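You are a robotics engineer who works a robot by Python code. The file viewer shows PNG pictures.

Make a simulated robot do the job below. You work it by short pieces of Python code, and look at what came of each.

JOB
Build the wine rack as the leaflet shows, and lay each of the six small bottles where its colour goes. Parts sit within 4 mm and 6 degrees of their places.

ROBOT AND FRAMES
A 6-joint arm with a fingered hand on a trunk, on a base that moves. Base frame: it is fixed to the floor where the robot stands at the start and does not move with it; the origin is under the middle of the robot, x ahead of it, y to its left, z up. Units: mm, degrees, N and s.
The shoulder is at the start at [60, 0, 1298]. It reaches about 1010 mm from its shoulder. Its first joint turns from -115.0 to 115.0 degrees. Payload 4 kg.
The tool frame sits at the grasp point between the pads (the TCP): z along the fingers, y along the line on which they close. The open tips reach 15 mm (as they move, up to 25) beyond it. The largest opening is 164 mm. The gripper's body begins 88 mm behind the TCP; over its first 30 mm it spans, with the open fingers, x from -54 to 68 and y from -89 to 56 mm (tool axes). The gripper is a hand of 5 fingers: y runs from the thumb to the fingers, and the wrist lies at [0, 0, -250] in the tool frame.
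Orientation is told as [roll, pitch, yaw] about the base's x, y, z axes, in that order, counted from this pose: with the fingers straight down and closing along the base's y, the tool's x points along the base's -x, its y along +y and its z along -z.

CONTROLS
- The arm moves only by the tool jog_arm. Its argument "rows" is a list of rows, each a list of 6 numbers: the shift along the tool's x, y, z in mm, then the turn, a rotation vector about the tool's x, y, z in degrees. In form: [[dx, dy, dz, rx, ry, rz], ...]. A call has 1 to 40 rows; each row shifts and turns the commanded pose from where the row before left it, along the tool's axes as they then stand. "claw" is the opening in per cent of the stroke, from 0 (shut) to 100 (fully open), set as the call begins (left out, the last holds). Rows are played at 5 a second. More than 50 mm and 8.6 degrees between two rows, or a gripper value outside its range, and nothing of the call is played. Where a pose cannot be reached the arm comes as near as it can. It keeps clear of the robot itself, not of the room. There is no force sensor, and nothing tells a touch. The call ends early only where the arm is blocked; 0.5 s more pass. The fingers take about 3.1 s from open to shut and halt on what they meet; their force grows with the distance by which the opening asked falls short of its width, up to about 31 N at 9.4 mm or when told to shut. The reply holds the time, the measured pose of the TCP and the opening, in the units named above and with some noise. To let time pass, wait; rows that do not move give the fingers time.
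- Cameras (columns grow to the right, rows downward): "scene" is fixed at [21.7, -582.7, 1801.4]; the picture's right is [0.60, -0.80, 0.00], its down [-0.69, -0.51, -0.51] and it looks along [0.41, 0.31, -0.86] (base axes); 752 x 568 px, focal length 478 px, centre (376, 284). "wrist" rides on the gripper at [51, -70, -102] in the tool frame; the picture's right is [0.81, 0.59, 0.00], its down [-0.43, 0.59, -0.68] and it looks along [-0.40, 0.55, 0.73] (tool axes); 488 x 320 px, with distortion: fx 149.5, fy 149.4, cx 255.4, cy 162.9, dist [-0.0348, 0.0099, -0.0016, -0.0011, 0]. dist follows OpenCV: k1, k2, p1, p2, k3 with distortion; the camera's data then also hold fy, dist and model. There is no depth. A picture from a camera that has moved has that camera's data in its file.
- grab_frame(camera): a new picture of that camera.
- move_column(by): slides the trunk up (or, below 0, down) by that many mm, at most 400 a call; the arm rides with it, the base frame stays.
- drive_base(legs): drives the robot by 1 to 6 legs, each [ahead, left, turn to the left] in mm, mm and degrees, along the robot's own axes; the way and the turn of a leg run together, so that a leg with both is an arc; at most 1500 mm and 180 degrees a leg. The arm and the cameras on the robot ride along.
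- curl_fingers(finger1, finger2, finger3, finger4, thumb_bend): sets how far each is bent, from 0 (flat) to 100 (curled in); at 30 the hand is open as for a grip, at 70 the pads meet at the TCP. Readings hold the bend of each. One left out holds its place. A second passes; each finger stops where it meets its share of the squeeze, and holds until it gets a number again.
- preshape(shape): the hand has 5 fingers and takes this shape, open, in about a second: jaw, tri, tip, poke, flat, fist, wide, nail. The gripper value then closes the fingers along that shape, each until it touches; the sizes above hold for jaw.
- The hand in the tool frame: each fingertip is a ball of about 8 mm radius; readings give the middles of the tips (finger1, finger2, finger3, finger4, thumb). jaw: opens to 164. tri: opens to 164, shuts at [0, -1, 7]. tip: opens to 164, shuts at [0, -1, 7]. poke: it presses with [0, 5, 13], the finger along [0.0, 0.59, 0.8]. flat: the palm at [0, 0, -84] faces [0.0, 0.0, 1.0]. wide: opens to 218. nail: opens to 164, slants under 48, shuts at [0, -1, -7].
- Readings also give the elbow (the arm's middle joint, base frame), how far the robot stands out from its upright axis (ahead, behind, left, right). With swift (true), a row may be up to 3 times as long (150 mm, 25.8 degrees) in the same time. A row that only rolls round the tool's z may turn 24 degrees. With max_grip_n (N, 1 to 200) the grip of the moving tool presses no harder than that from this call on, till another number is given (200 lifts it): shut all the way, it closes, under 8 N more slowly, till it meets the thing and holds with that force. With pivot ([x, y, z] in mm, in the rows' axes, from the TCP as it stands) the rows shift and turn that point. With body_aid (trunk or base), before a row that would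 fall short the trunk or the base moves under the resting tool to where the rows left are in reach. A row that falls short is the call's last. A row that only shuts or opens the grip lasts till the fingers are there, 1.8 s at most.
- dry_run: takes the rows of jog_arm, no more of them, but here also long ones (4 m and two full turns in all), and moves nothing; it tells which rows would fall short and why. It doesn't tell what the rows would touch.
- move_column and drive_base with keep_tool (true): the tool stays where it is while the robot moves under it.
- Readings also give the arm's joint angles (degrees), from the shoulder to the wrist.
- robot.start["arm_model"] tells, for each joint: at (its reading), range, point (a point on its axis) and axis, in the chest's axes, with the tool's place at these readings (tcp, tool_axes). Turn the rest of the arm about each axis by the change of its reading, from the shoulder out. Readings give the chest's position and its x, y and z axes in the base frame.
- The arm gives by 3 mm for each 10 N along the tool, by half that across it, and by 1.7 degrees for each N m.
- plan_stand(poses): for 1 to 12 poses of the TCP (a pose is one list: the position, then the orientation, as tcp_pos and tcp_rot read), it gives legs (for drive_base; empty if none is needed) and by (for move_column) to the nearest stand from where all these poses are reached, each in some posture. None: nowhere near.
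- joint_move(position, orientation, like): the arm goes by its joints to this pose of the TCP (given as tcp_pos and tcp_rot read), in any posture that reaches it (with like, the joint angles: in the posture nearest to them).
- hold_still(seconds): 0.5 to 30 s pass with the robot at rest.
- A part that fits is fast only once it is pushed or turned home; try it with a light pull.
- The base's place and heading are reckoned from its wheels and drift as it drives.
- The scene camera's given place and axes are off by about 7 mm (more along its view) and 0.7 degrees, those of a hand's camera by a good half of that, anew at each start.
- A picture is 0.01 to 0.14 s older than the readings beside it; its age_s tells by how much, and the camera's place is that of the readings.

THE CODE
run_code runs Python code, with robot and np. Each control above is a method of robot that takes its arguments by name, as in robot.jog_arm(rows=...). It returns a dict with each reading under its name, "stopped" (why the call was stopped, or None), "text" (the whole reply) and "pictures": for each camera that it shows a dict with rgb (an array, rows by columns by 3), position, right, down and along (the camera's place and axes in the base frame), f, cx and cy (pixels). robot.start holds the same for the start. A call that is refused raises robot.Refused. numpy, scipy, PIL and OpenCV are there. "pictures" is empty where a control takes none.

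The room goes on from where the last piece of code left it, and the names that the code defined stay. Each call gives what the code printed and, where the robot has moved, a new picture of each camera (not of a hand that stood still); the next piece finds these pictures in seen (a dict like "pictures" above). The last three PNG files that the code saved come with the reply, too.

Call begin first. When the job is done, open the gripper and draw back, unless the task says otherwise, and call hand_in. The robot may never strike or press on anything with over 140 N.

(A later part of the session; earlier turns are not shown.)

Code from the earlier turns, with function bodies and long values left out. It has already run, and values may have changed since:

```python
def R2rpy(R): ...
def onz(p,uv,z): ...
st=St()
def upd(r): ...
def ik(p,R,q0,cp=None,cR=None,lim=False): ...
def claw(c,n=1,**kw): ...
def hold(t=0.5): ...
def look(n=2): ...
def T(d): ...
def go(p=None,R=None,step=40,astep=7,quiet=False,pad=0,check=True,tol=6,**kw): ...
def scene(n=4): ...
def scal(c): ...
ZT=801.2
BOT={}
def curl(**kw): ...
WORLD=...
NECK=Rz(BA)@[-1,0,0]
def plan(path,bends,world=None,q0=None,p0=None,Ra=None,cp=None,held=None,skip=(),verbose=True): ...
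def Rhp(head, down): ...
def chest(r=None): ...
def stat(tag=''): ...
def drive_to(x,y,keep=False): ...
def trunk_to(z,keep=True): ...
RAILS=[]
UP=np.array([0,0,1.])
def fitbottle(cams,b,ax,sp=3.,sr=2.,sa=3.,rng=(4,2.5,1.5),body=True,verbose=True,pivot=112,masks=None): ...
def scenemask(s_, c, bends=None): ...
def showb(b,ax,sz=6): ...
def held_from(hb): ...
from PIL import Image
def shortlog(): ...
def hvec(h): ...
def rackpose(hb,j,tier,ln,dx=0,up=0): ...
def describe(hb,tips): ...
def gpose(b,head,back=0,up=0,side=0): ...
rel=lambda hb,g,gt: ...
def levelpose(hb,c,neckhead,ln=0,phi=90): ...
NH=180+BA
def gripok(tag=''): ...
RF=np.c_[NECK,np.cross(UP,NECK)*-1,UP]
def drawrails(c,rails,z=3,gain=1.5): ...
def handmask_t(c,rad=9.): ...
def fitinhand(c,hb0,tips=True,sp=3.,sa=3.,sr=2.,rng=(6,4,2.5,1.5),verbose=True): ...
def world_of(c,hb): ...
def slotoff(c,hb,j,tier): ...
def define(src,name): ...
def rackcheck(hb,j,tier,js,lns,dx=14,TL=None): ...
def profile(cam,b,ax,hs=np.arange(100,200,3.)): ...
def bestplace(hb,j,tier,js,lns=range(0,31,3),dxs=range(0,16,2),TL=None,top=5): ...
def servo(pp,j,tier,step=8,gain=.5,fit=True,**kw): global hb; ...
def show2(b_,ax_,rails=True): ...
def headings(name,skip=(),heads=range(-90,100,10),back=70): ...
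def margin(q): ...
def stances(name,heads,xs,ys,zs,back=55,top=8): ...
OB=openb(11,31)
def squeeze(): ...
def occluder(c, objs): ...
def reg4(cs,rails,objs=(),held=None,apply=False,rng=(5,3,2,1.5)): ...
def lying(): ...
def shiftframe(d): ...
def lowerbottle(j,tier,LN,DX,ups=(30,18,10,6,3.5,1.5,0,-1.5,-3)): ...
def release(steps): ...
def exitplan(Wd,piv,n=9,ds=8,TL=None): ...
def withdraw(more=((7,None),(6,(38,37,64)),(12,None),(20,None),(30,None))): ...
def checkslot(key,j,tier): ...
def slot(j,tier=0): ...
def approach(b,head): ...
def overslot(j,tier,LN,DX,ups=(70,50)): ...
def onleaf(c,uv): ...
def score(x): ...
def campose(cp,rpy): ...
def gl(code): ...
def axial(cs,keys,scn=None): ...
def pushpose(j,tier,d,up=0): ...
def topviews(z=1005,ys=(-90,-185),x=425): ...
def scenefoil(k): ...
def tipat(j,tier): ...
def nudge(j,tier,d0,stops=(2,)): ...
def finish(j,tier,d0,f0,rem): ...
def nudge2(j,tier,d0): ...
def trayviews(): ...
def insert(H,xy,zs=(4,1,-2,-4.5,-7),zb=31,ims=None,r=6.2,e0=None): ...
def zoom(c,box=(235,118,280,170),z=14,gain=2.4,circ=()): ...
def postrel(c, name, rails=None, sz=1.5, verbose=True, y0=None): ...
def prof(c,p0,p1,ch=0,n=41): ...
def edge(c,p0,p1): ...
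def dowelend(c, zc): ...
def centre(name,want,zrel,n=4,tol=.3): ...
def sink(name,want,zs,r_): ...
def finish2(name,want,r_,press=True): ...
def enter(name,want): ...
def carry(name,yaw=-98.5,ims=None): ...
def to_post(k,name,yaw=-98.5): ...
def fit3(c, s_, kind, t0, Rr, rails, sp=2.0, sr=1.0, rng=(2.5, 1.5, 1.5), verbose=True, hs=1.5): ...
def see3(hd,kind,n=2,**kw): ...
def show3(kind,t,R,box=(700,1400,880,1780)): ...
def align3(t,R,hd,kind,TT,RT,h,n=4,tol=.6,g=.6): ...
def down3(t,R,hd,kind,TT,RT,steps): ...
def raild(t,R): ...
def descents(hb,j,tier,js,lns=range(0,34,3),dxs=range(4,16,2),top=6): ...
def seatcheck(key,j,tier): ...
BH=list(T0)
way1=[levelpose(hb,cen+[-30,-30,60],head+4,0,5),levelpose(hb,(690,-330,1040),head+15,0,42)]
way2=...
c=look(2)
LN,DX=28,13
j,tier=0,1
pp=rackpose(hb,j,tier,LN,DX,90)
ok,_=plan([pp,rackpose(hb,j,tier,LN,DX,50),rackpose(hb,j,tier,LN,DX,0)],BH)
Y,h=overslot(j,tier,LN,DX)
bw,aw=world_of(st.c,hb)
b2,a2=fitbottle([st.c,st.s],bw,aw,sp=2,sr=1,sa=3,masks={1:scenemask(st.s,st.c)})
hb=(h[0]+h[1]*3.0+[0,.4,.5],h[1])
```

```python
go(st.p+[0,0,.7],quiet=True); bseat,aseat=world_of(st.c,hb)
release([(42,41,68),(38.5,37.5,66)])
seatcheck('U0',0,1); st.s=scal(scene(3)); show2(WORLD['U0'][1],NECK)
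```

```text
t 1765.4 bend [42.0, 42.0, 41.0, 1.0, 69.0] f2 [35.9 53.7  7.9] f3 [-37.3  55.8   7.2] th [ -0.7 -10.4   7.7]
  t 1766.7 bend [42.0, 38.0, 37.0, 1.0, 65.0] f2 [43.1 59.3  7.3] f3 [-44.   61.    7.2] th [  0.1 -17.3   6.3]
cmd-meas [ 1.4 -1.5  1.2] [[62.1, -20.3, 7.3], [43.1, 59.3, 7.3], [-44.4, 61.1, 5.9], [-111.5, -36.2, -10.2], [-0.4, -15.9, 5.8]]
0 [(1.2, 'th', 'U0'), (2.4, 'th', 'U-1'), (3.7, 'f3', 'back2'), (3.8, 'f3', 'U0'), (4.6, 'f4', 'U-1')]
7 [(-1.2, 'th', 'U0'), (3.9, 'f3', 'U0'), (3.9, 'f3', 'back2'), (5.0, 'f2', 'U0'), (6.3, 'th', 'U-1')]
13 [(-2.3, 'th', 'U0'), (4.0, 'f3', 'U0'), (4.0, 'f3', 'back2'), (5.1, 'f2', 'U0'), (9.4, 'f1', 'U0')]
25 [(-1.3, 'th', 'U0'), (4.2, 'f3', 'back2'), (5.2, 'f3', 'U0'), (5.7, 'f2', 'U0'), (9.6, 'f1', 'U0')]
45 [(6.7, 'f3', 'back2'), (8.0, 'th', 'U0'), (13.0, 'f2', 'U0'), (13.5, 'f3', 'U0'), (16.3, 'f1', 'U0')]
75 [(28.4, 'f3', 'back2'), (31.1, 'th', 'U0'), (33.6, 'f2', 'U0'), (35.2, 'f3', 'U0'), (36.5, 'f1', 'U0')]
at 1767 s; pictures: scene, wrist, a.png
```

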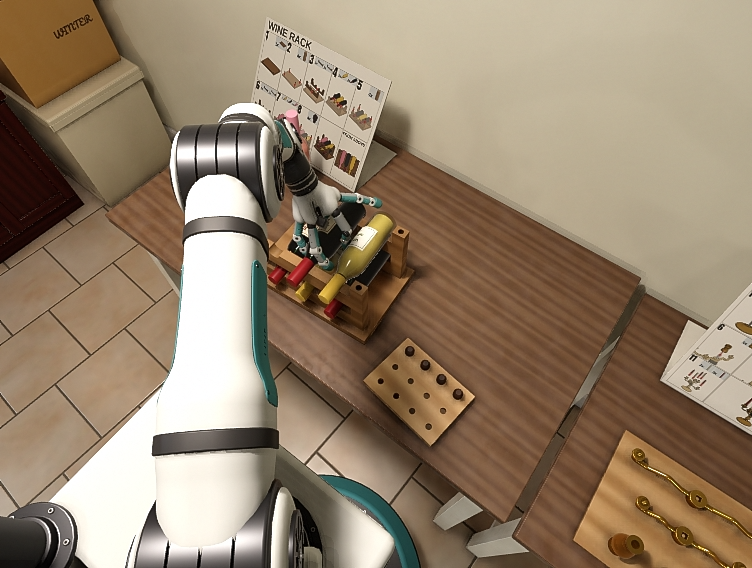

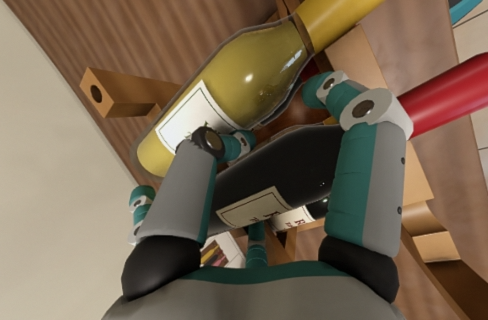

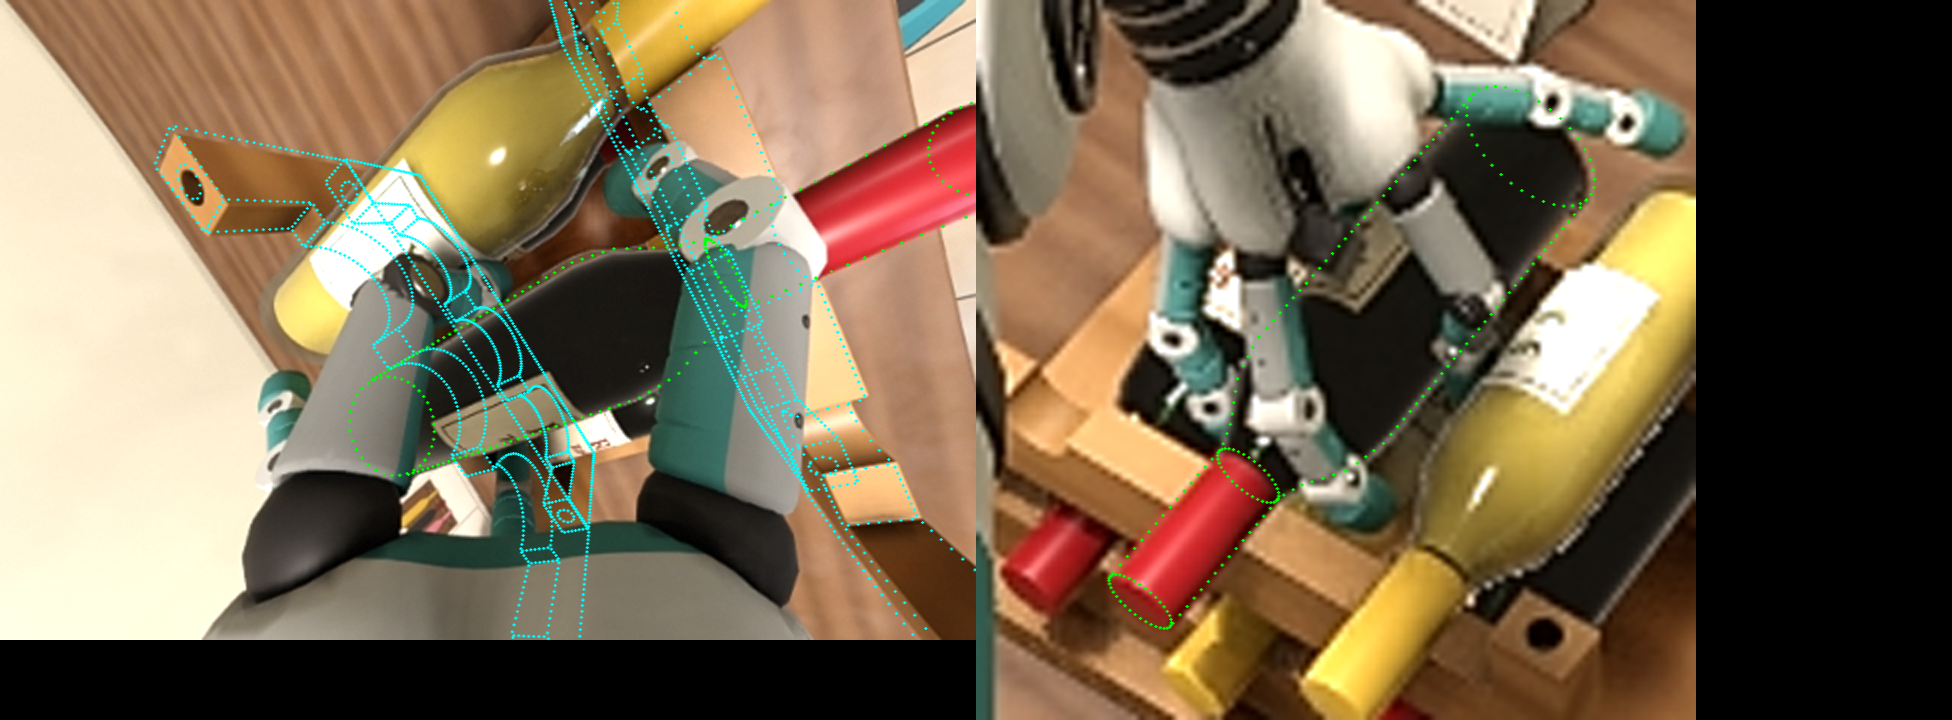

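```python
withdraw(((4,None),(4,(38.5,37.5,64)),(5,(38.5,37.5,62.5)),(12,(38.5,37.5,61.5)),(20,None),(30,None)))
for k,j_ in (('U0',0),('U-1',-1)):
    b_,a_=checkslot(k,j_,1); WORLD[k]=('bottle',slot(j_,1)+NECK*((b_-slot(j_,1))@NECK),NECK.copy())
    if j_==0: show2(b_,a_)
```

```text
4 tips moved [0. 0. 0. 0. 0.] cmd-meas [-0.7 -0.7  1. ]
4 tips moved [0. 0. 0. 0. 0.] cmd-meas [ 0.8  0.1 -0.1]
5 tips moved [0.  0.  0.  0.  0.7] cmd-meas [-0.3 -0.2  0. ]
12 tips moved [0.  0.  1.2 0.  0. ] cmd-meas [ 2.   0.6 -0.1]
20 tips moved [0. 0. 0. 0. 0.] cmd-meas [ 0.9  0.  -0.1]
30 tips moved [0. 0. 0. 0. 0.] cmd-meas [ 0.8 -0.5 -0.4]
n [61, 69] moved [-0.5  1.  -1.3] tilt [ 0.  -0.5 -0.3] sd [0.53, 0.56, 0.32, 0.3, 0.36]
U0 neckward 14.0 back [ 1.7 -0.9] front [ 0.4 -1.7]
n [71, 109] moved [-0.4  1.  -2.7] tilt [ 0.1 -0.8  0.6] sd [0.46, 0.54, 0.22, 0.28, 0.32]
U-1 neckward 9.8 back [ 2.2 -3.5] front [-0.1 -1.7]
at 1779 s; pictures: scene, wrist, a.png
```

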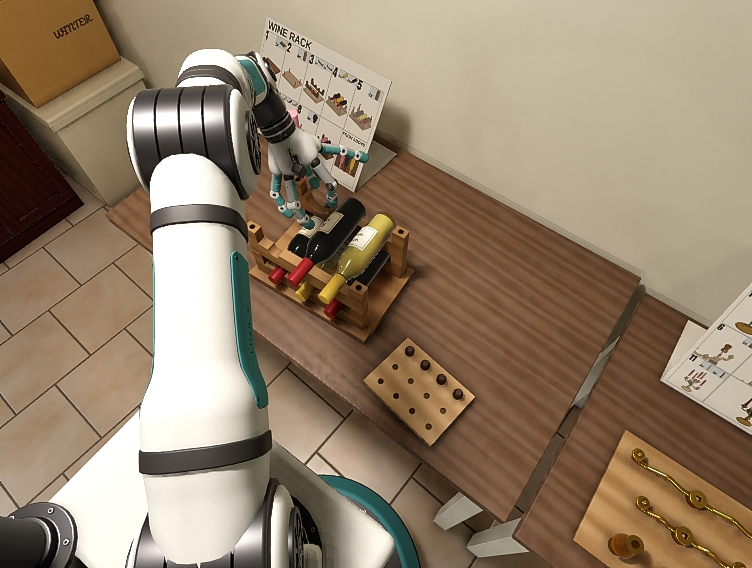

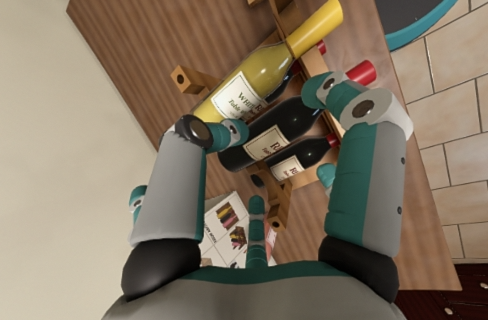

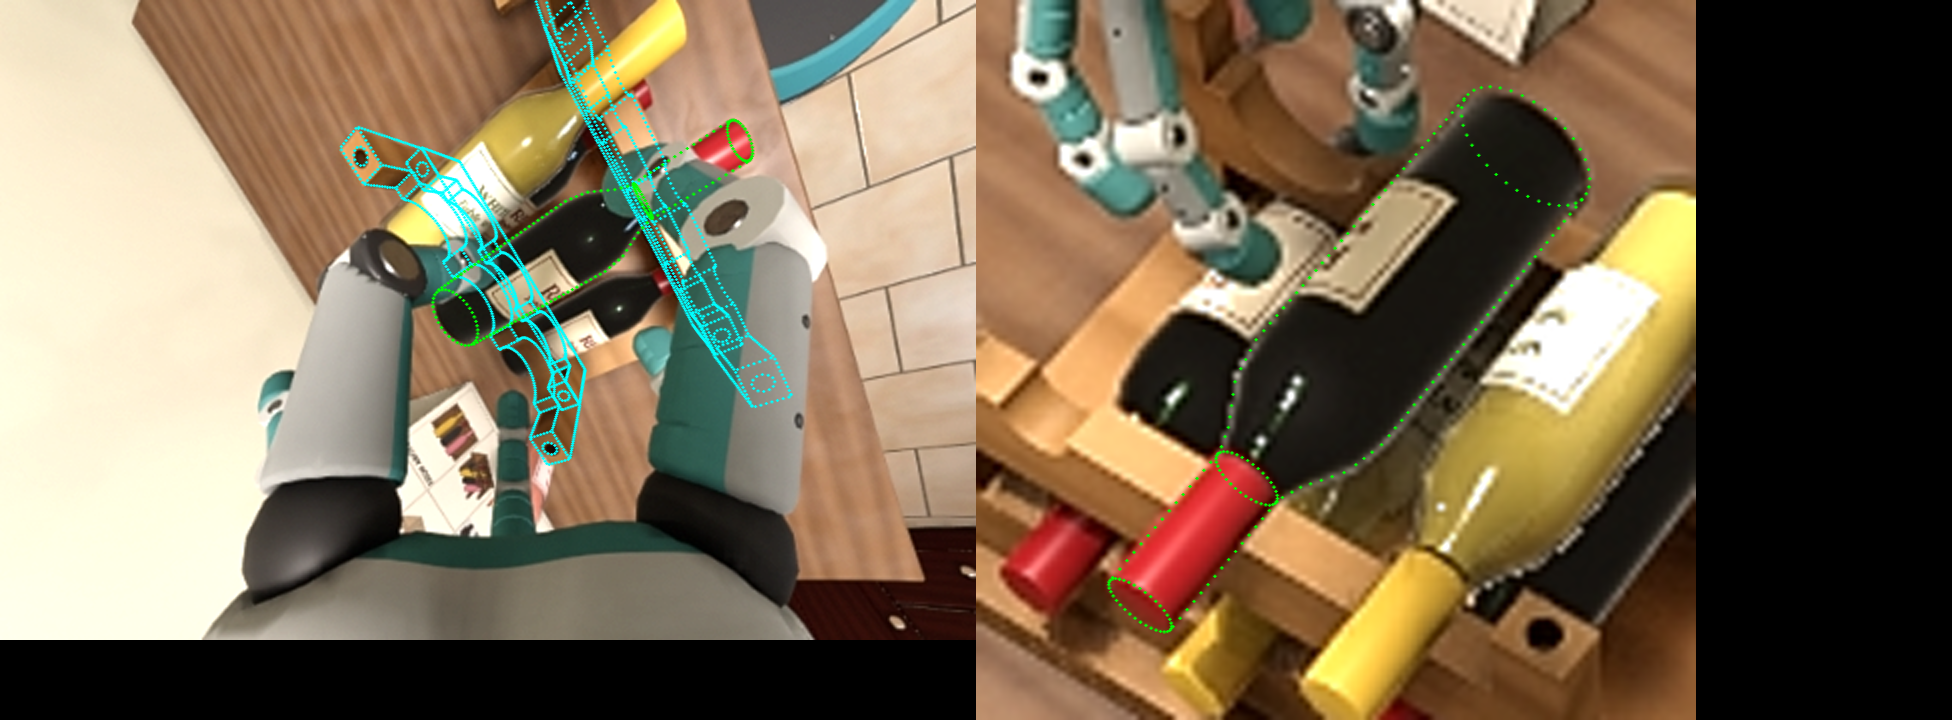

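```python
s_=st.s
for nm,uv in (('cabinet corner',(82,207)),('cabinet edge',(2,262)),('box corner',(113,203)),('table leg',(218,342)),('leg r',(445,528))): print(nm,onz(s_,uv,0))
name='pink'; b=np.array([648.5,119,ZT]); BOT[name]=b; WORLD[name]=('bottle',b,UP.copy())
print({h:v for h,v in headings(name,heads=range(-10,12,3)).items()})
L=stances(name,(-4,0,4),(-180,-130),(200,260,320),(1020,),top=18)
```

```text
cabinet corner [ 412.9 1432.7    0. ]
cabinet edge [   7.1 1448.2    0. ]
box corner [ 517.  1335.3    0. ]
table leg [302.7 400.1   0. ]
leg r [ 275.2 -698.4    0. ]
{-10: (24.7, 'f4', 'leaflet'), -7: (26.9, 'f4', 'leaflet'), -4: (29.1, 'f4', 'leaflet'), -1: (31.3, 'f4', 'leaflet'), 2: (27.1, 'f2', 'back2'), 5: (21.3, 'f2', 'back2'), 8: (16.0, 'f2', 'back2'), 11: (4.1, 'wrist', 'front2')}
(np.float64(23.3), 6, -4, -180, 320, 1020, [19.0, 49.0, 96.0, -18.0, -54.0, 103.0])
(np.float64(22.6), 6, 0, -180, 320, 1020, [20.0, 49.0, 95.0, -25.0, -54.0, 107.0])
(np.float64(22.4), 6, -4, -180, 260, 1020, [12.0, 47.0, 100.0, -10.0, -55.0, 99.0])
(np.float64(22.0), 6, 0, -180, 260, 1020, [14.0, 48.0, 99.0, -17.0, -55.0, 103.0])
(np.float64(21.8), 6, -4, -180, 200, 1020, [6.0, 46.0, 102.0, -3.0, -55.0, 94.0])
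(np.float64(21.8), 6, 4, -180, 320, 1020, [22.0, 50.0, 94.0, -32.0, -55.0, 111.0])
(np.float64(21.6), 6, 0, -180, 200, 1020, [8.0, 46.0, 102.0, -10.0, -55.0, 98.0])
(np.float64(21.4), 6, 4, -180, 260, 1020, [16.0, 48.0, 98.0, -24.0, -56.0, 106.0])
(np.float64(21.2), 6, 4, -180, 200, 1020, [10.0, 47.0, 101.0, -17.0, -56.0, 102.0])
(np.float64(18.4), 6, -4, -130, 320, 1020, [20.0, 44.0, 106.0, -19.0, -59.0, 102.0])
(np.float64(17.9), 6, 0, -130, 320, 1020, [22.0, 45.0, 105.0, -26.0, -60.0, 106.0])
(np.float64(17.5), 6, -4, -130, 260, 1020, [14.0, 43.0, 110.0, -11.0, -60.0, 98.0])
(np.float64(17.2), 6, 0, -130, 260, 1020, [16.0, 43.0, 109.0, -18.0, -60.0, 101.0])
(np.float64(17.2), 6, 4, -130, 320, 1020, [24.0, 45.0, 104.0, -33.0, -60.0, 109.0])
(np.float64(16.8), 6, -4, -130, 200, 1020, [7.0, 42.0, 112.0, -3.0, -61.0, 94.0])
(np.float64(16.7), 6, 4, -130, 260, 1020, [18.0, 43.0, 108.0, -25.0, -61.0, 105.0])
(np.float64(16.6), 6, 0, -130, 200, 1020, [9.0, 42.0, 112.0, -10.0, -61.0, 97.0])
(np.float64(16.4), 6, 4, -130, 200, 1020, [11.0, 42.0, 111.0, -17.0, -61.0, 101.0])
at 1779 s; pictures: none, as the robot has not moved
```

```python
ok,_=plan([([400,-250,1130],[0,0,-50])],np.array(st.r['fingertips'])); assert ok
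go(st.p+[0,0,35],quiet=True); go([400,-250,1130],[0,0,-50],quiet=True); upd(robot.preshape(shape='jaw')); claw(3,2,max_grip_n=200); hold(1.5)
trunk_to(1290)
drive_to(-170,360)
go([400,150,1130],[0,0,-50],quiet=True)
cs=topviews(z=1085,ys=(-60,-140),x=440); reg4(cs,RAILS,lying(),rng=(9,7,5,3,2,1.5),apply=True)
cs=[look(2)]; reg4(cs,RAILS,lying(),rng=(3,2,1.5)); stat()
Image.fromarray(drawrails(cs[0],RAILS,z=3)).save('a.png')
head=0; pA=gpose(b,head,60,22,4); print(pA[0],R2rpy(pA[1]))
way=[([450,120,1120],[0,0,-120]),(pA[0]-hvec(head)*35+[0,0,150],Rhp(head+20,45))]
ok,q=plan(way,OB); cp=chest()[0].copy(); cp[2]=1020; q,e=ik(*way[-1],q,cp,np.eye(3)); print(q)
ok2,q=plan([(pA[0]-hvec(head)*10+[0,0,90],Rhp(head+8,20)),(pA[0]+[0,0,50],pA[1]),pA,gpose(b,head,22,4,4),gpose(b,head),gpose(b,head,0,30)],OB,q0=q,p0=way[-1][0],Ra=way[-1][1],cp=cp); print(ok,ok2)
```

```text
[ 400. -250. 1130.] q [-26.  24. 112.   0.  44. -13.] margin 9 (j6) err 0.0 dq 6 (68.0, 'f2', 'U0')
chest [ -97.2 -475.3 1292.8] tool moved [-0.  -0.9 -3.3]
base (array([-166.9,  346.3]), np.float64(0.8496740930069002)) tool [ 329.4  570.8 1128.1] [  0.3  -0.2 -50.2]
drift [0.77, 13.13, -0.48, 0.12] sd [0.04, 0.07, 0.13, 0.02] n [154, 61, 366, 57, 161, 85, 388, 56] rms 0.54
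drift [-0.01, 0.5, -0.31, -0.06] sd [0.05, 0.1, 0.18, 0.03] n [158, 81, 392, 56] rms 0.47
 t 1804.5 pos [ 442.6 -126.3 1086.4] rot [ -0.1   0.2 -49.8] err [1.8 0.6 1.8] [0.1 0.2 0. ] grip 3.6 q [42.2, 63.6, 0.0, 42.8, 0.0, 73.7, -81.5] 
[594.5 132.  921.4] [-45.   85.8 135. ]
[ 450.  120. 1120.] q [24. 36. 85.  0. 58.  7.] margin 11 (j6) err 0.0 dq 8 (96.3, 'f4', 'U-1')
[ 559.5  132.  1071.4] q [ 31.  44.  93.  75.  34. -22.] margin 26 (j6) err 0.0 dq 11 (55.4, 'f2', 'pink')
[29.9 23.7  0.  83.1 44.8 50.2 17.5]
[ 584.5  132.  1011.4] q [ 30.  26. 104. 110.  37. -39.] margin 37 (j6) err 0.0 dq 15 (24.9, 'f3', 'back2')
[594.5 132.  971.4] q [ 27.  35. 109. 147.  55. -68.] margin 17 (j5) err 0.0 dq 12 (27.2, 'f3', 'back2')
[594.5 132.  921.4] q [ 27.  41. 108. 149.  60. -71.] margin 15 (j5) err 0.0 dq 2 (28.8, 'f2', 'pink')
[632.5 132.  903.4] q [ 25.  47. 100. 150.  57. -71.] margin 14 (j5) err 0.0 dq 4 (6.9, 'f2', 'pink')
[654.5 128.  899.4] q [ 24.  50.  95. 150.  55. -70.] margin 14 (j5) err 0.0 dq 2 (2.0, 'f4', 'pink')
[654.5 128.  929.4] q [ 24.  46.  96. 149.  53. -69.] margin 14 (j5) err 0.0 dq 2 (2.0, 'f4', 'pink')
True True
at 1804 s; pictures: scene, wrist, a.png
```

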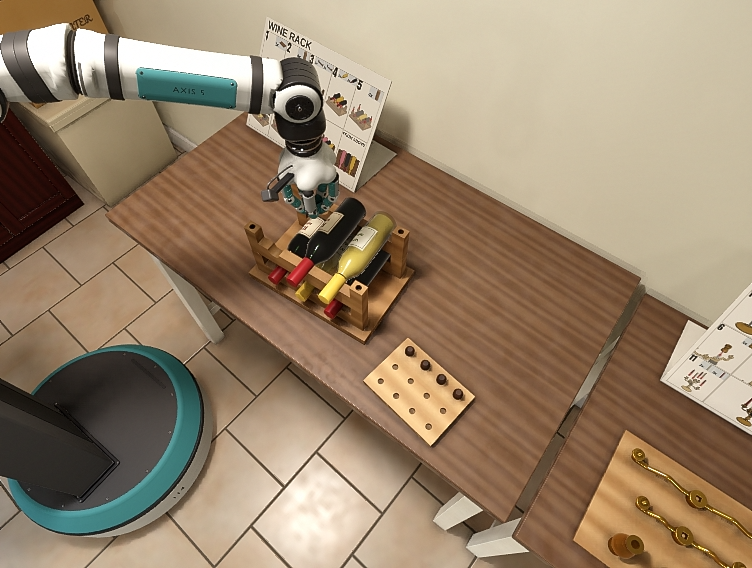

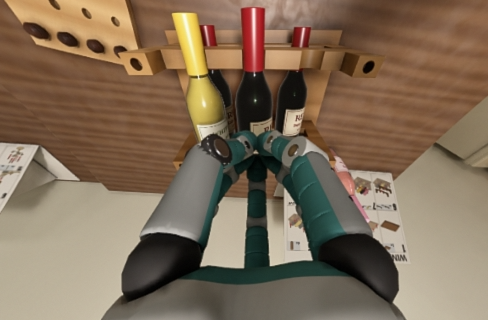

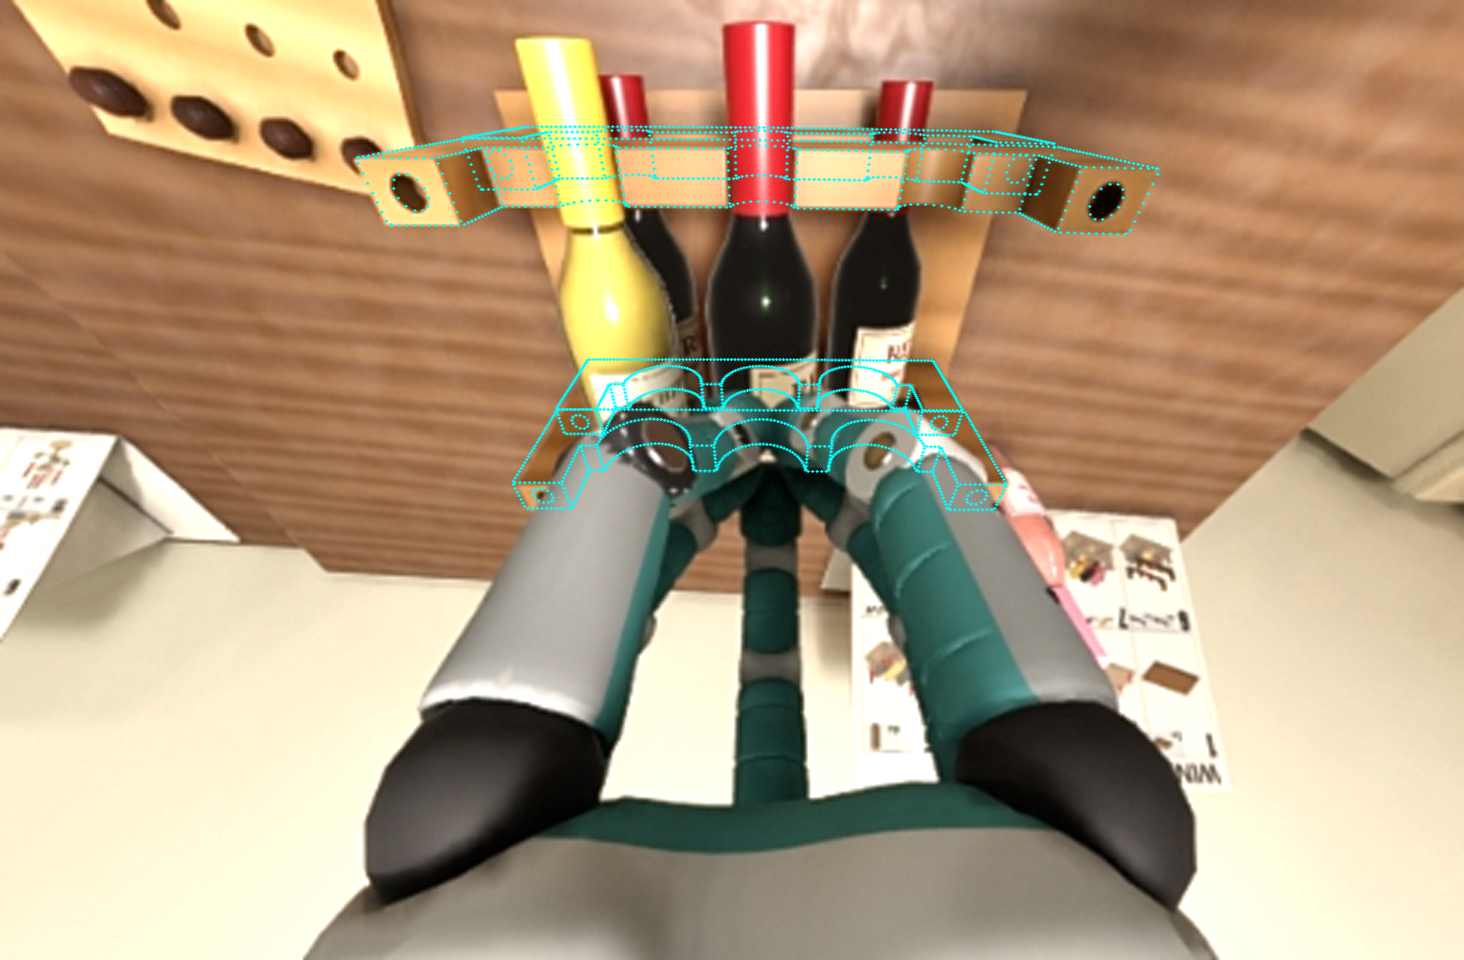

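```python
go([440,-60,1110],quiet=True); go(*way[0],quiet=True); curl(finger1=OB[0],finger2=OB[1],finger3=OB[2],finger4=OB[3],thumb_bend=OB[4]); hold(1)
go(*way[1],astep=6,step=25,quiet=True)
trunk_to(1020)
go(pA[0]-hvec(head)*10+[0,5,90],Rhp(head+8,20),astep=4,step=20,quiet=True); go(pA[0]+[0,0,50],pA[1],astep=4,step=20); ca=look(2)
go(*pA,step=12); print(st.r['bend'],st.r['fingertips'])
cb=look(2); st.c=cb; st.s=scal(scene(3))
b3,ax3=fitbottle([ca,cb],b,UP.copy(),sp=5,sr=.5,sa=2,rng=(8,6,4,2.5,1.5)); print(b3,ax3*100)
showb(b3,ax3)
```

```text
chest [-166.9  358.9 1022.1] tool moved [-0.6  1.2  0.6]
 t 1821.8 pos [593.3 131.1 970. ] rot [-45.4  85.8 134.5] err [-1.2 -0.9 -1.4] [-0.  -0.1 -0.1] grip 92.5 q [27.8, 35.3, 0.0, 108.3, 146.5, 55.4, -67.9] 
 t 1823.7 pos [595.9 131.2 919.4] rot [-45.7  85.9 134.4] err [ 1.4 -0.8 -2. ] [-0.1 -0.1  0.1] grip 92.5 q [27.7, 41.6, 0.0, 107.1, 148.4, 59.7, -71.3] 
[12.0, 41.0, 37.0, 31.0, 54.0] [[106.7, -35.1, -6.2], [39.8, 53.3, 7.1], [-45.2, 61.2, 6.7], [-83.7, -26.9, 6.7], [0.6, -39.3, 5.6]]
n [81, 64] moved [-2.1  4.5 -2.6] tilt [-0.4 -0.1 -0. ] sd [0.99, 0.19, 0.14, 0.44, 0.12]
[647.2 123.7 798.6] [ -0.7  -0.2 100. ]
at 1824 s; pictures: scene, wrist, a.png
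```

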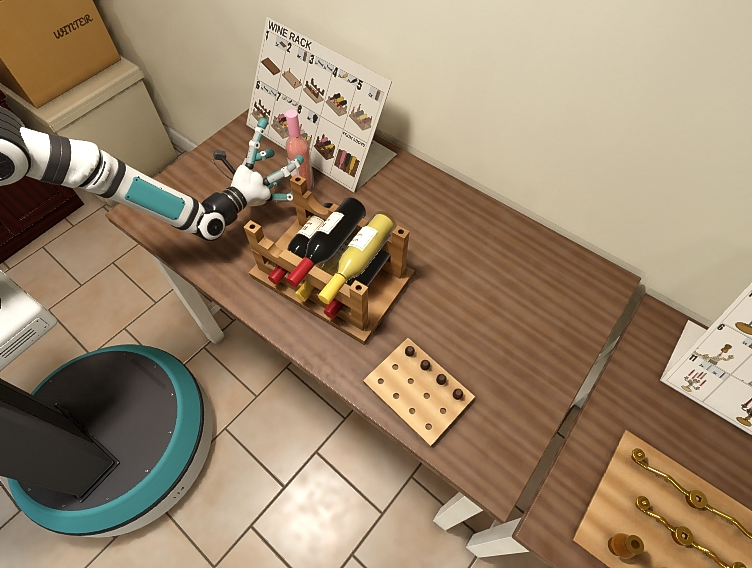

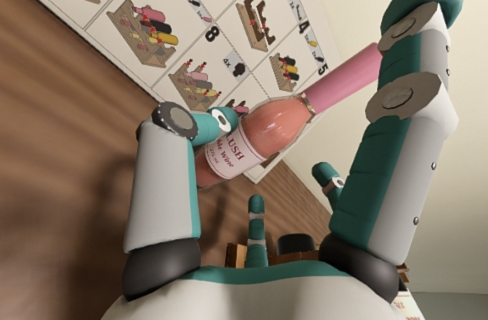

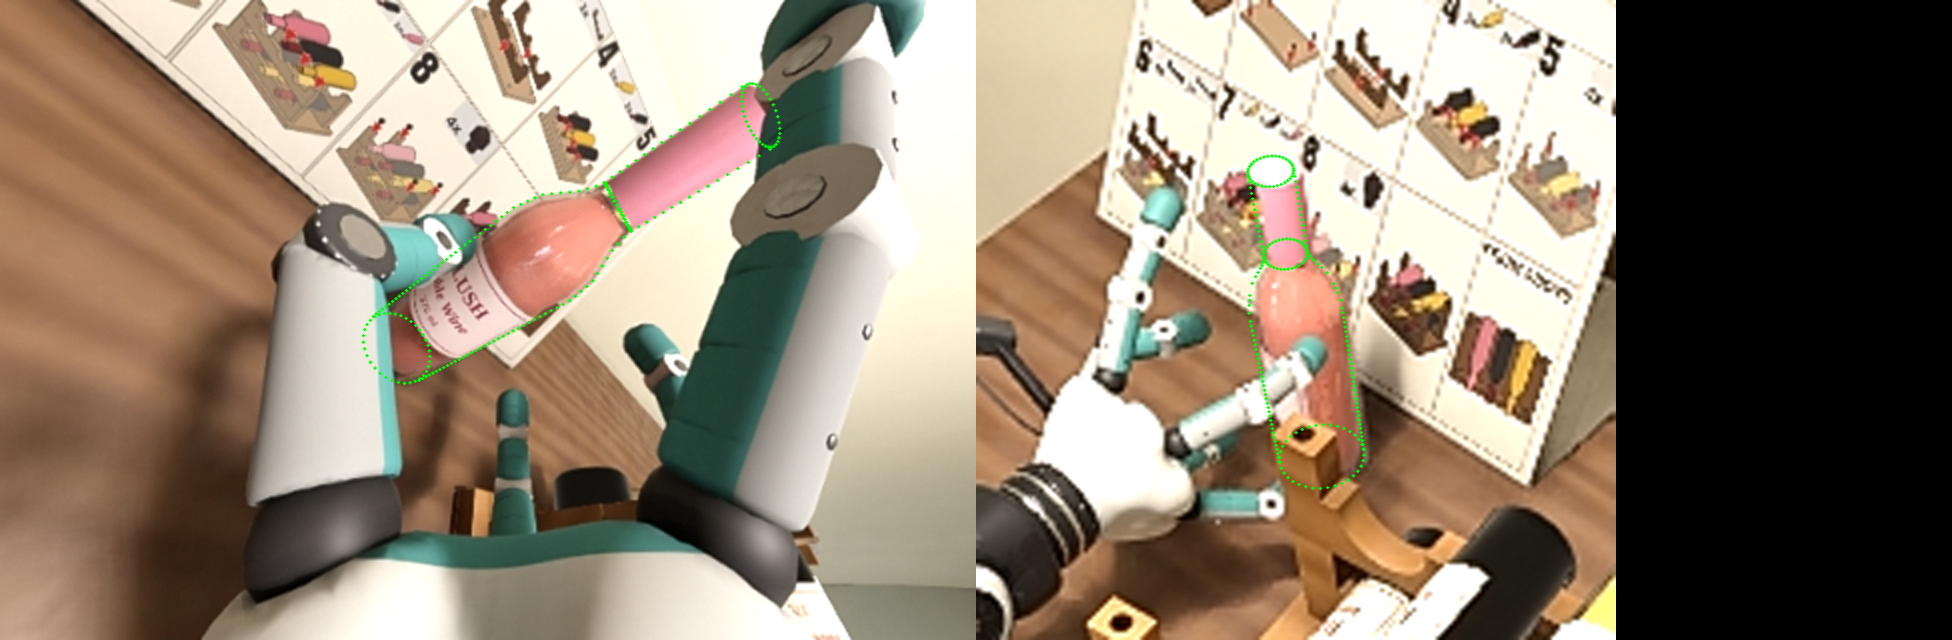

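```python
b=np.array([647.2,122.5,ZT]); BOT[name]=b; WORLD[name]=('bottle',b,UP.copy())
hb=approach(b,head)
```

```text
n [71] moved [-1.1  0.4 -1.9] tilt [ 0.3 -0.5 -0. ] sd [0.73, 0.16, 0.39, 0.32, 0.11]
seen [-1.1  0.5 98.1] cmd-meas [0.3 0.9 1.5]
[12.0, 47.0, 44.0, 31.0, 60.0]
  in hand: grip height 98.4, y 9.1, z -6.1, lean y -2.9 z -2.9
n 90 hg 100.2 y 7.9 z -7.3 lean y -2.6 z -2.8 sd [0.4 0.4 0.4 0.3 0.4] tip h [130.3  61.3 101.4] past [15.5 12.4 13.7] gaps [3.8 4.4 2.4]
[[208.5 -38.2   6.4]
 [130.3  38.8  15.5]
 [ 61.3  40.5  12.4]
 [ 17.6 -38.6  10. ]
 [101.4 -37.1  13.7]]
at 1829 s; pictures: scene, wrist, a.png
```

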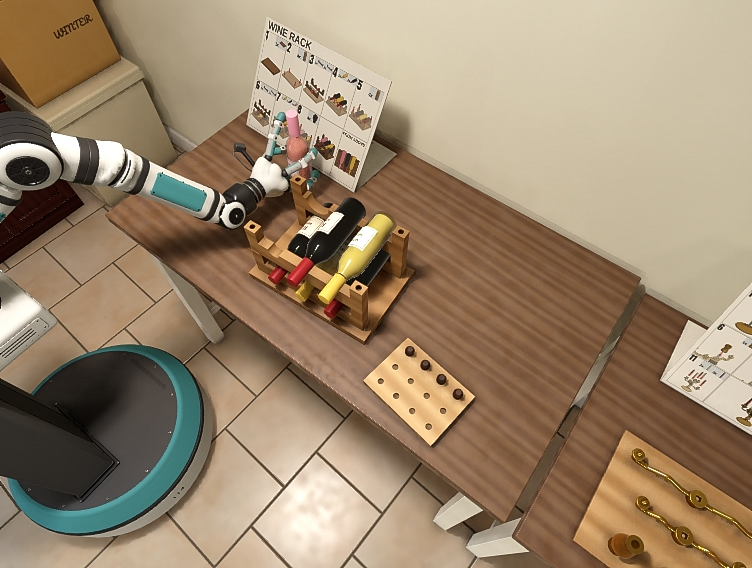

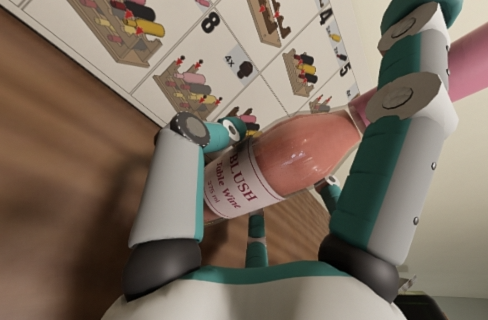

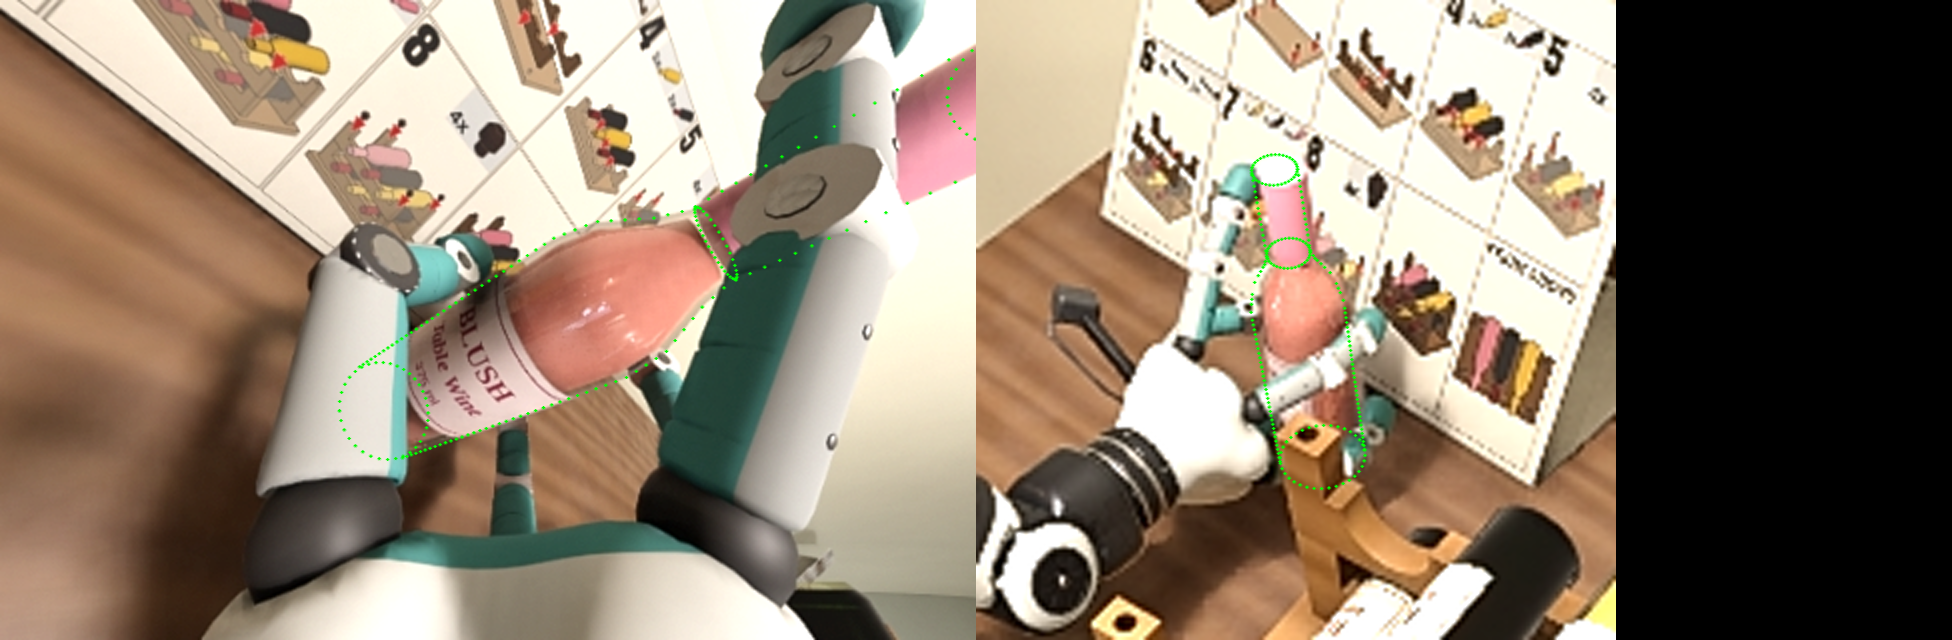

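```python
go(st.p+st.R@[0,-1.1,-.3]-[0,0,1.3],quiet=True)
hb=squeeze(); WORLD.pop(name)
D=describe(hb,st.c['tips'])[[1,2,4]]; assert D[:,2].min()>11
go(st.p+[0,0,22],step=6,quiet=True); curl(finger1=42,finger4=3); hold(1); shortlog(); print(st.r['fingertips'])
c=look(2); st.c=c; st.s=scal(scene(3)); hb=fitinhand(c,hb); T0=np.array(st.r['fingertips']); BH=list(T0); showb(*world_of(c,hb))
cen=(lambda w:w[0]+w[1]*95)(world_of(c,hb)); print(cen)
way1=[levelpose(hb,cen+[-30,25,60],head+4,0,5),levelpose(hb,(560,170,1040),head+20,0,42)]
ok,q=plan(way1,BH,held=held_from(hb))
cp=chest()[0].copy(); cp[2]=1290; q,e=ik(*way1[-1],q,cp,np.eye(3)); print(q,e)
way2=[levelpose(hb,(500,180,1080),40,0,82),levelpose(hb,(480,120,1090),100,0,84),levelpose(hb,(480,40,1090),150,5,86),levelpose(hb,(485,-30,1080),NH,18,88),rackpose(hb,1,1,28,13,90),rackpose(hb,1,1,28,13,45)]
ok2,q=plan(way2,BH,held=held_from(hb),q0=q,p0=way1[-1][0],Ra=way1[-1][1],cp=cp); print(ok,ok2)
```

```text
t 1831.2 bend [12.0, 46.0, 44.0, 31.0, 70.0] f2 [28.2 48.5 11.9] f3 [-32.2  50.2  11.2] th [ -0.1 -13.9   9.2]
  t 1832.6 bend [12.0, 45.0, 43.0, 31.0, 68.0] f2 [27.3 50.7 11.5] f3 [-32.3  52.6   9.7] th [  0.  -11.2   5.9]
n 65 hg 100.1 y 18.4 z -9.6 lean y -1.2 z -2.4 sd [0.5 0.5 0.5 0.6 0.6] tip h [125.8  66.3 100.1] past [22.2 17.9 15.6] gaps [-3.4 -2.7 -3.9]
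n 65 hg 100.2 y 18.3 z -9.7 lean y -1.2 z -2.5 sd [0.6 0.5 0.5 0.6 0.6] tip h [125.9  66.4 100.2] past [22.4 18.  15.7] gaps [-3.2 -2.6 -3.9]
  t 1836.4 bend [37.0, 44.0, 42.0, 7.0, 69.0] f2 [26.7 54.2 12. ] f3 [-33.6  56.1  10.3] th [-0.3 -7.1  5.6]
[[72.2, -24.1, 7.8], [26.7, 54.2, 12.0], [-33.6, 56.1, 10.3], [-111.5, -35.5, -10.0], [-0.3, -7.1, 5.6]]
n 71 hg 100.5 y 21.6 z -11.0 lean y -0.2 z -1.8 sd [0.6 0.6 0.4 0.4 0.4] tip h [126.4  66.2  99.8] past [23.8 20.2 16.6] gaps [-4.4 -2.8 -4.2]
[643.  110.7 923.9]
[622.8 158.  988.1] q [ 26.  34. 104. 140.  48. -64.] margin 18 (j5) err 0.0 dq 4 (31.5, 'f4', 'table')
[ 563.6  194.2 1036.5] q [26. 21. 92. 50. 42. 14.] margin 33 (j5) err 0.0 dq 15 (64.7, 'f3', 'back2')
[ 24.6  45.1   0.   98.5  90.2  30.5 -34.4] 2.95915713433324e-13
[ 491.3  200.8 1069.9] q [17. 40. 87.  7. 49. 29.] margin 32 (j6) err 0.0 dq 14 (95.7, 'held', 'back2')
[ 457.7  122.5 1079.6] q [ 24.  42.  82.   4.  58. -37.] margin 23 (j6) err 0.0 dq 6 (73.6, 'held', 'back2')
[ 463.7   23.5 1081.3] q [ 29.  50.  68.  -5.  64. -86.] margin 17 (j6) err 0.0 dq 6 (70.9, 'held', 'back2')
[ 481.2  -54.2 1076.4] q [  30.   52.   68.  -19.   52. -114.] margin 18 (j6) err 0.0 dq 4 (58.4, 'f3', 'back2')
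[ 473.6  -74.4 1038.2] q [ 30.  52.  75. -35.  40. -99.] margin 35 (j6) err 0.0 dq 9 (28.4, 'f3', 'back2')
[473.6 -74.4 993.2] q [ 30.  57.  74. -38.  37. -95.] margin 42 (j6) err 0.0 dq 2 (13.0, 'f3', 'back2')
True True
at 1837 s; pictures: scene, wrist, a.png
```

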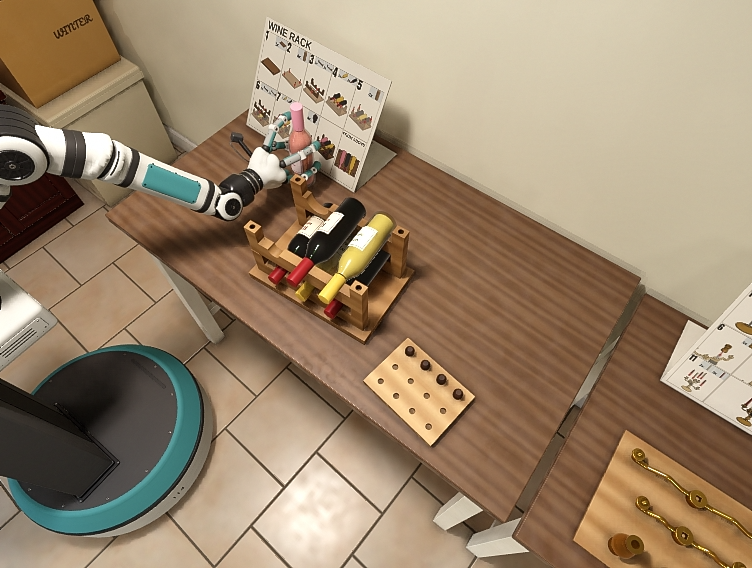

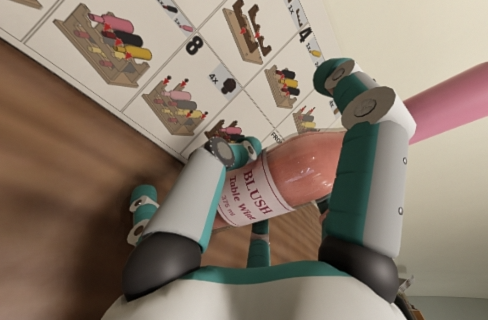

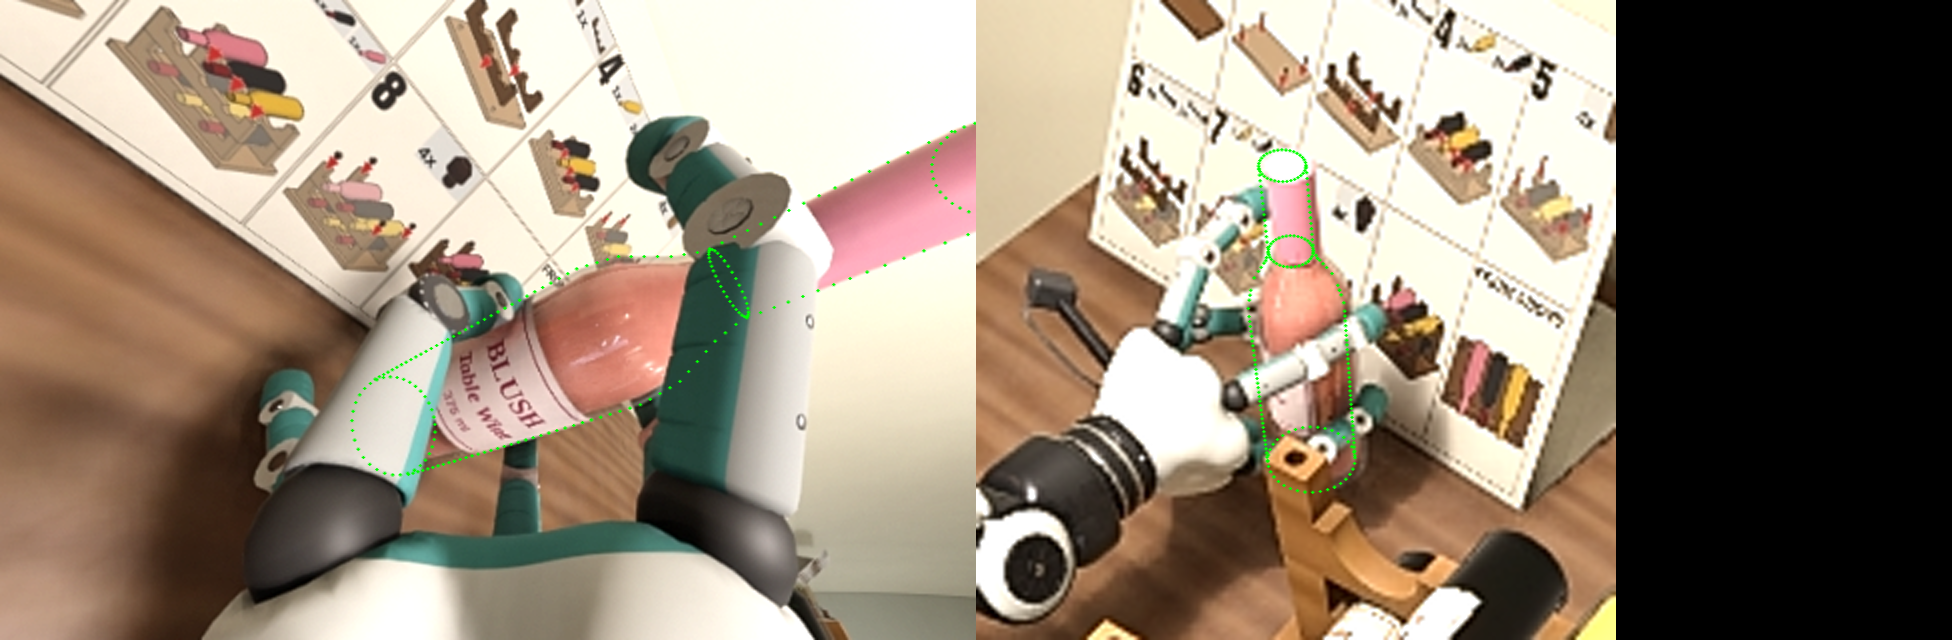

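```python
hb=(hb[0]+hb[1]*1.3,hb[1])
go(*way1[0],step=12,astep=3,quiet=True); gripok(); go(*way1[1],step=10,astep=3,quiet=True); gripok()
trunk_to(1290); gripok()
ok,q=plan(way2[:4],BH,held=held_from(hb),verbose=False); assert ok
go(*way2[0],step=10,astep=3,quiet=True); gripok()
for w_ in way2[1:4]: go(*w_,step=15,astep=5,quiet=True); gripok()
c=look(2); st.c=c; h=fitinhand(c,hb); print(st.r['bend'],c['tips'])
L=descents(hb,1,1,(0,),top=10); st.s=scal(scene(3)); show2(*world_of(c,hb))
```

```text
tips moved 1.8
 tips moved 1.8
chest [-165.6  358.7 1286.6] tool moved [ 2.5 -1.7 -1.1]
 tips moved 1.8
 tips moved 1.8
 tips moved 2.7
 tips moved 2.7
 tips moved 2.6
n 69 hg 105.5 y 20.8 z -12.2 lean y -2.0 z -2.5 sd [0.8 0.7 0.5 0.5 0.3] tip h [131.7  72.4 105.8] past [24.9 20.7 17.2] gaps [-3.5 -2.3 -4.1]
[37.0, 44.0, 42.0, 7.0, 69.0] [[  72.2  -24.1    7.8]
 [  28.3   53.    11.6]
 [ -31.    57.2    9.9]
 [-111.5  -35.5  -10. ]
 [   0.    -7.     5. ]]
(33, 14, [(1.8, 'o3', 'back2', 0), (2.1, 'o3', 'back2', -10), (2.5, 'o3', 'back2', -25), (3.2, 'f1', 'front2', 0)])
(30, 14, [(1.4, 'f1', 'front2', 0), (1.8, 'o3', 'back2', 0), (2.1, 'o3', 'back2', -10), (2.5, 'o3', 'back2', -25)])
(27, 14, [(0.1, 'f1', 'front2', 0), (1.8, 'o3', 'back2', 0), (2.1, 'o3', 'back2', -10), (2.6, 'o3', 'back2', -25)])
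(27, 12, [(-0.2, 'o3', 'back2', 0), (0.1, 'o3', 'back2', -10), (0.6, 'o3', 'back2', -25), (2.0, 'f1', 'front2', 0)])
(30, 12, [(-0.2, 'o3', 'back2', 0), (0.1, 'o3', 'back2', -10), (0.5, 'o3', 'back2', -25), (2.7, 'o3', 'back2', -45)])
(33, 12, [(-0.2, 'o3', 'back2', 0), (0.1, 'o3', 'back2', -10), (0.5, 'o3', 'back2', -25), (2.7, 'o3', 'back2', -45)])
(24, 12, [(-0.3, 'f4', 'nb0', 0), (-0.2, 'o3', 'back2', 0), (0.1, 'o3', 'back2', -10), (1.5, 'f1', 'front2', 0)])
(24, 14, [(-0.5, 'f1', 'front2', 0), (-0.1, 'f4', 'nb0', 0), (1.8, 'o3', 'back2', 0), (2.1, 'o3', 'back2', -10)])
(24, 10, [(-2.2, 'o3', 'back2', 0), (-1.9, 'o3', 'back2', -10), (-0.2, 'o3', 'back2', -25), (-0.0, 'f4', 'nb0', 0)])
(27, 10, [(-2.2, 'o3', 'back2', 0), (-1.9, 'o3', 'back2', -10), (-1.4, 'o3', 'back2', -25), (0.7, 'o3', 'back2', -45)])
release [38.4 37.  68.2]
at 1861 s; pictures: scene, wrist, a.png
```

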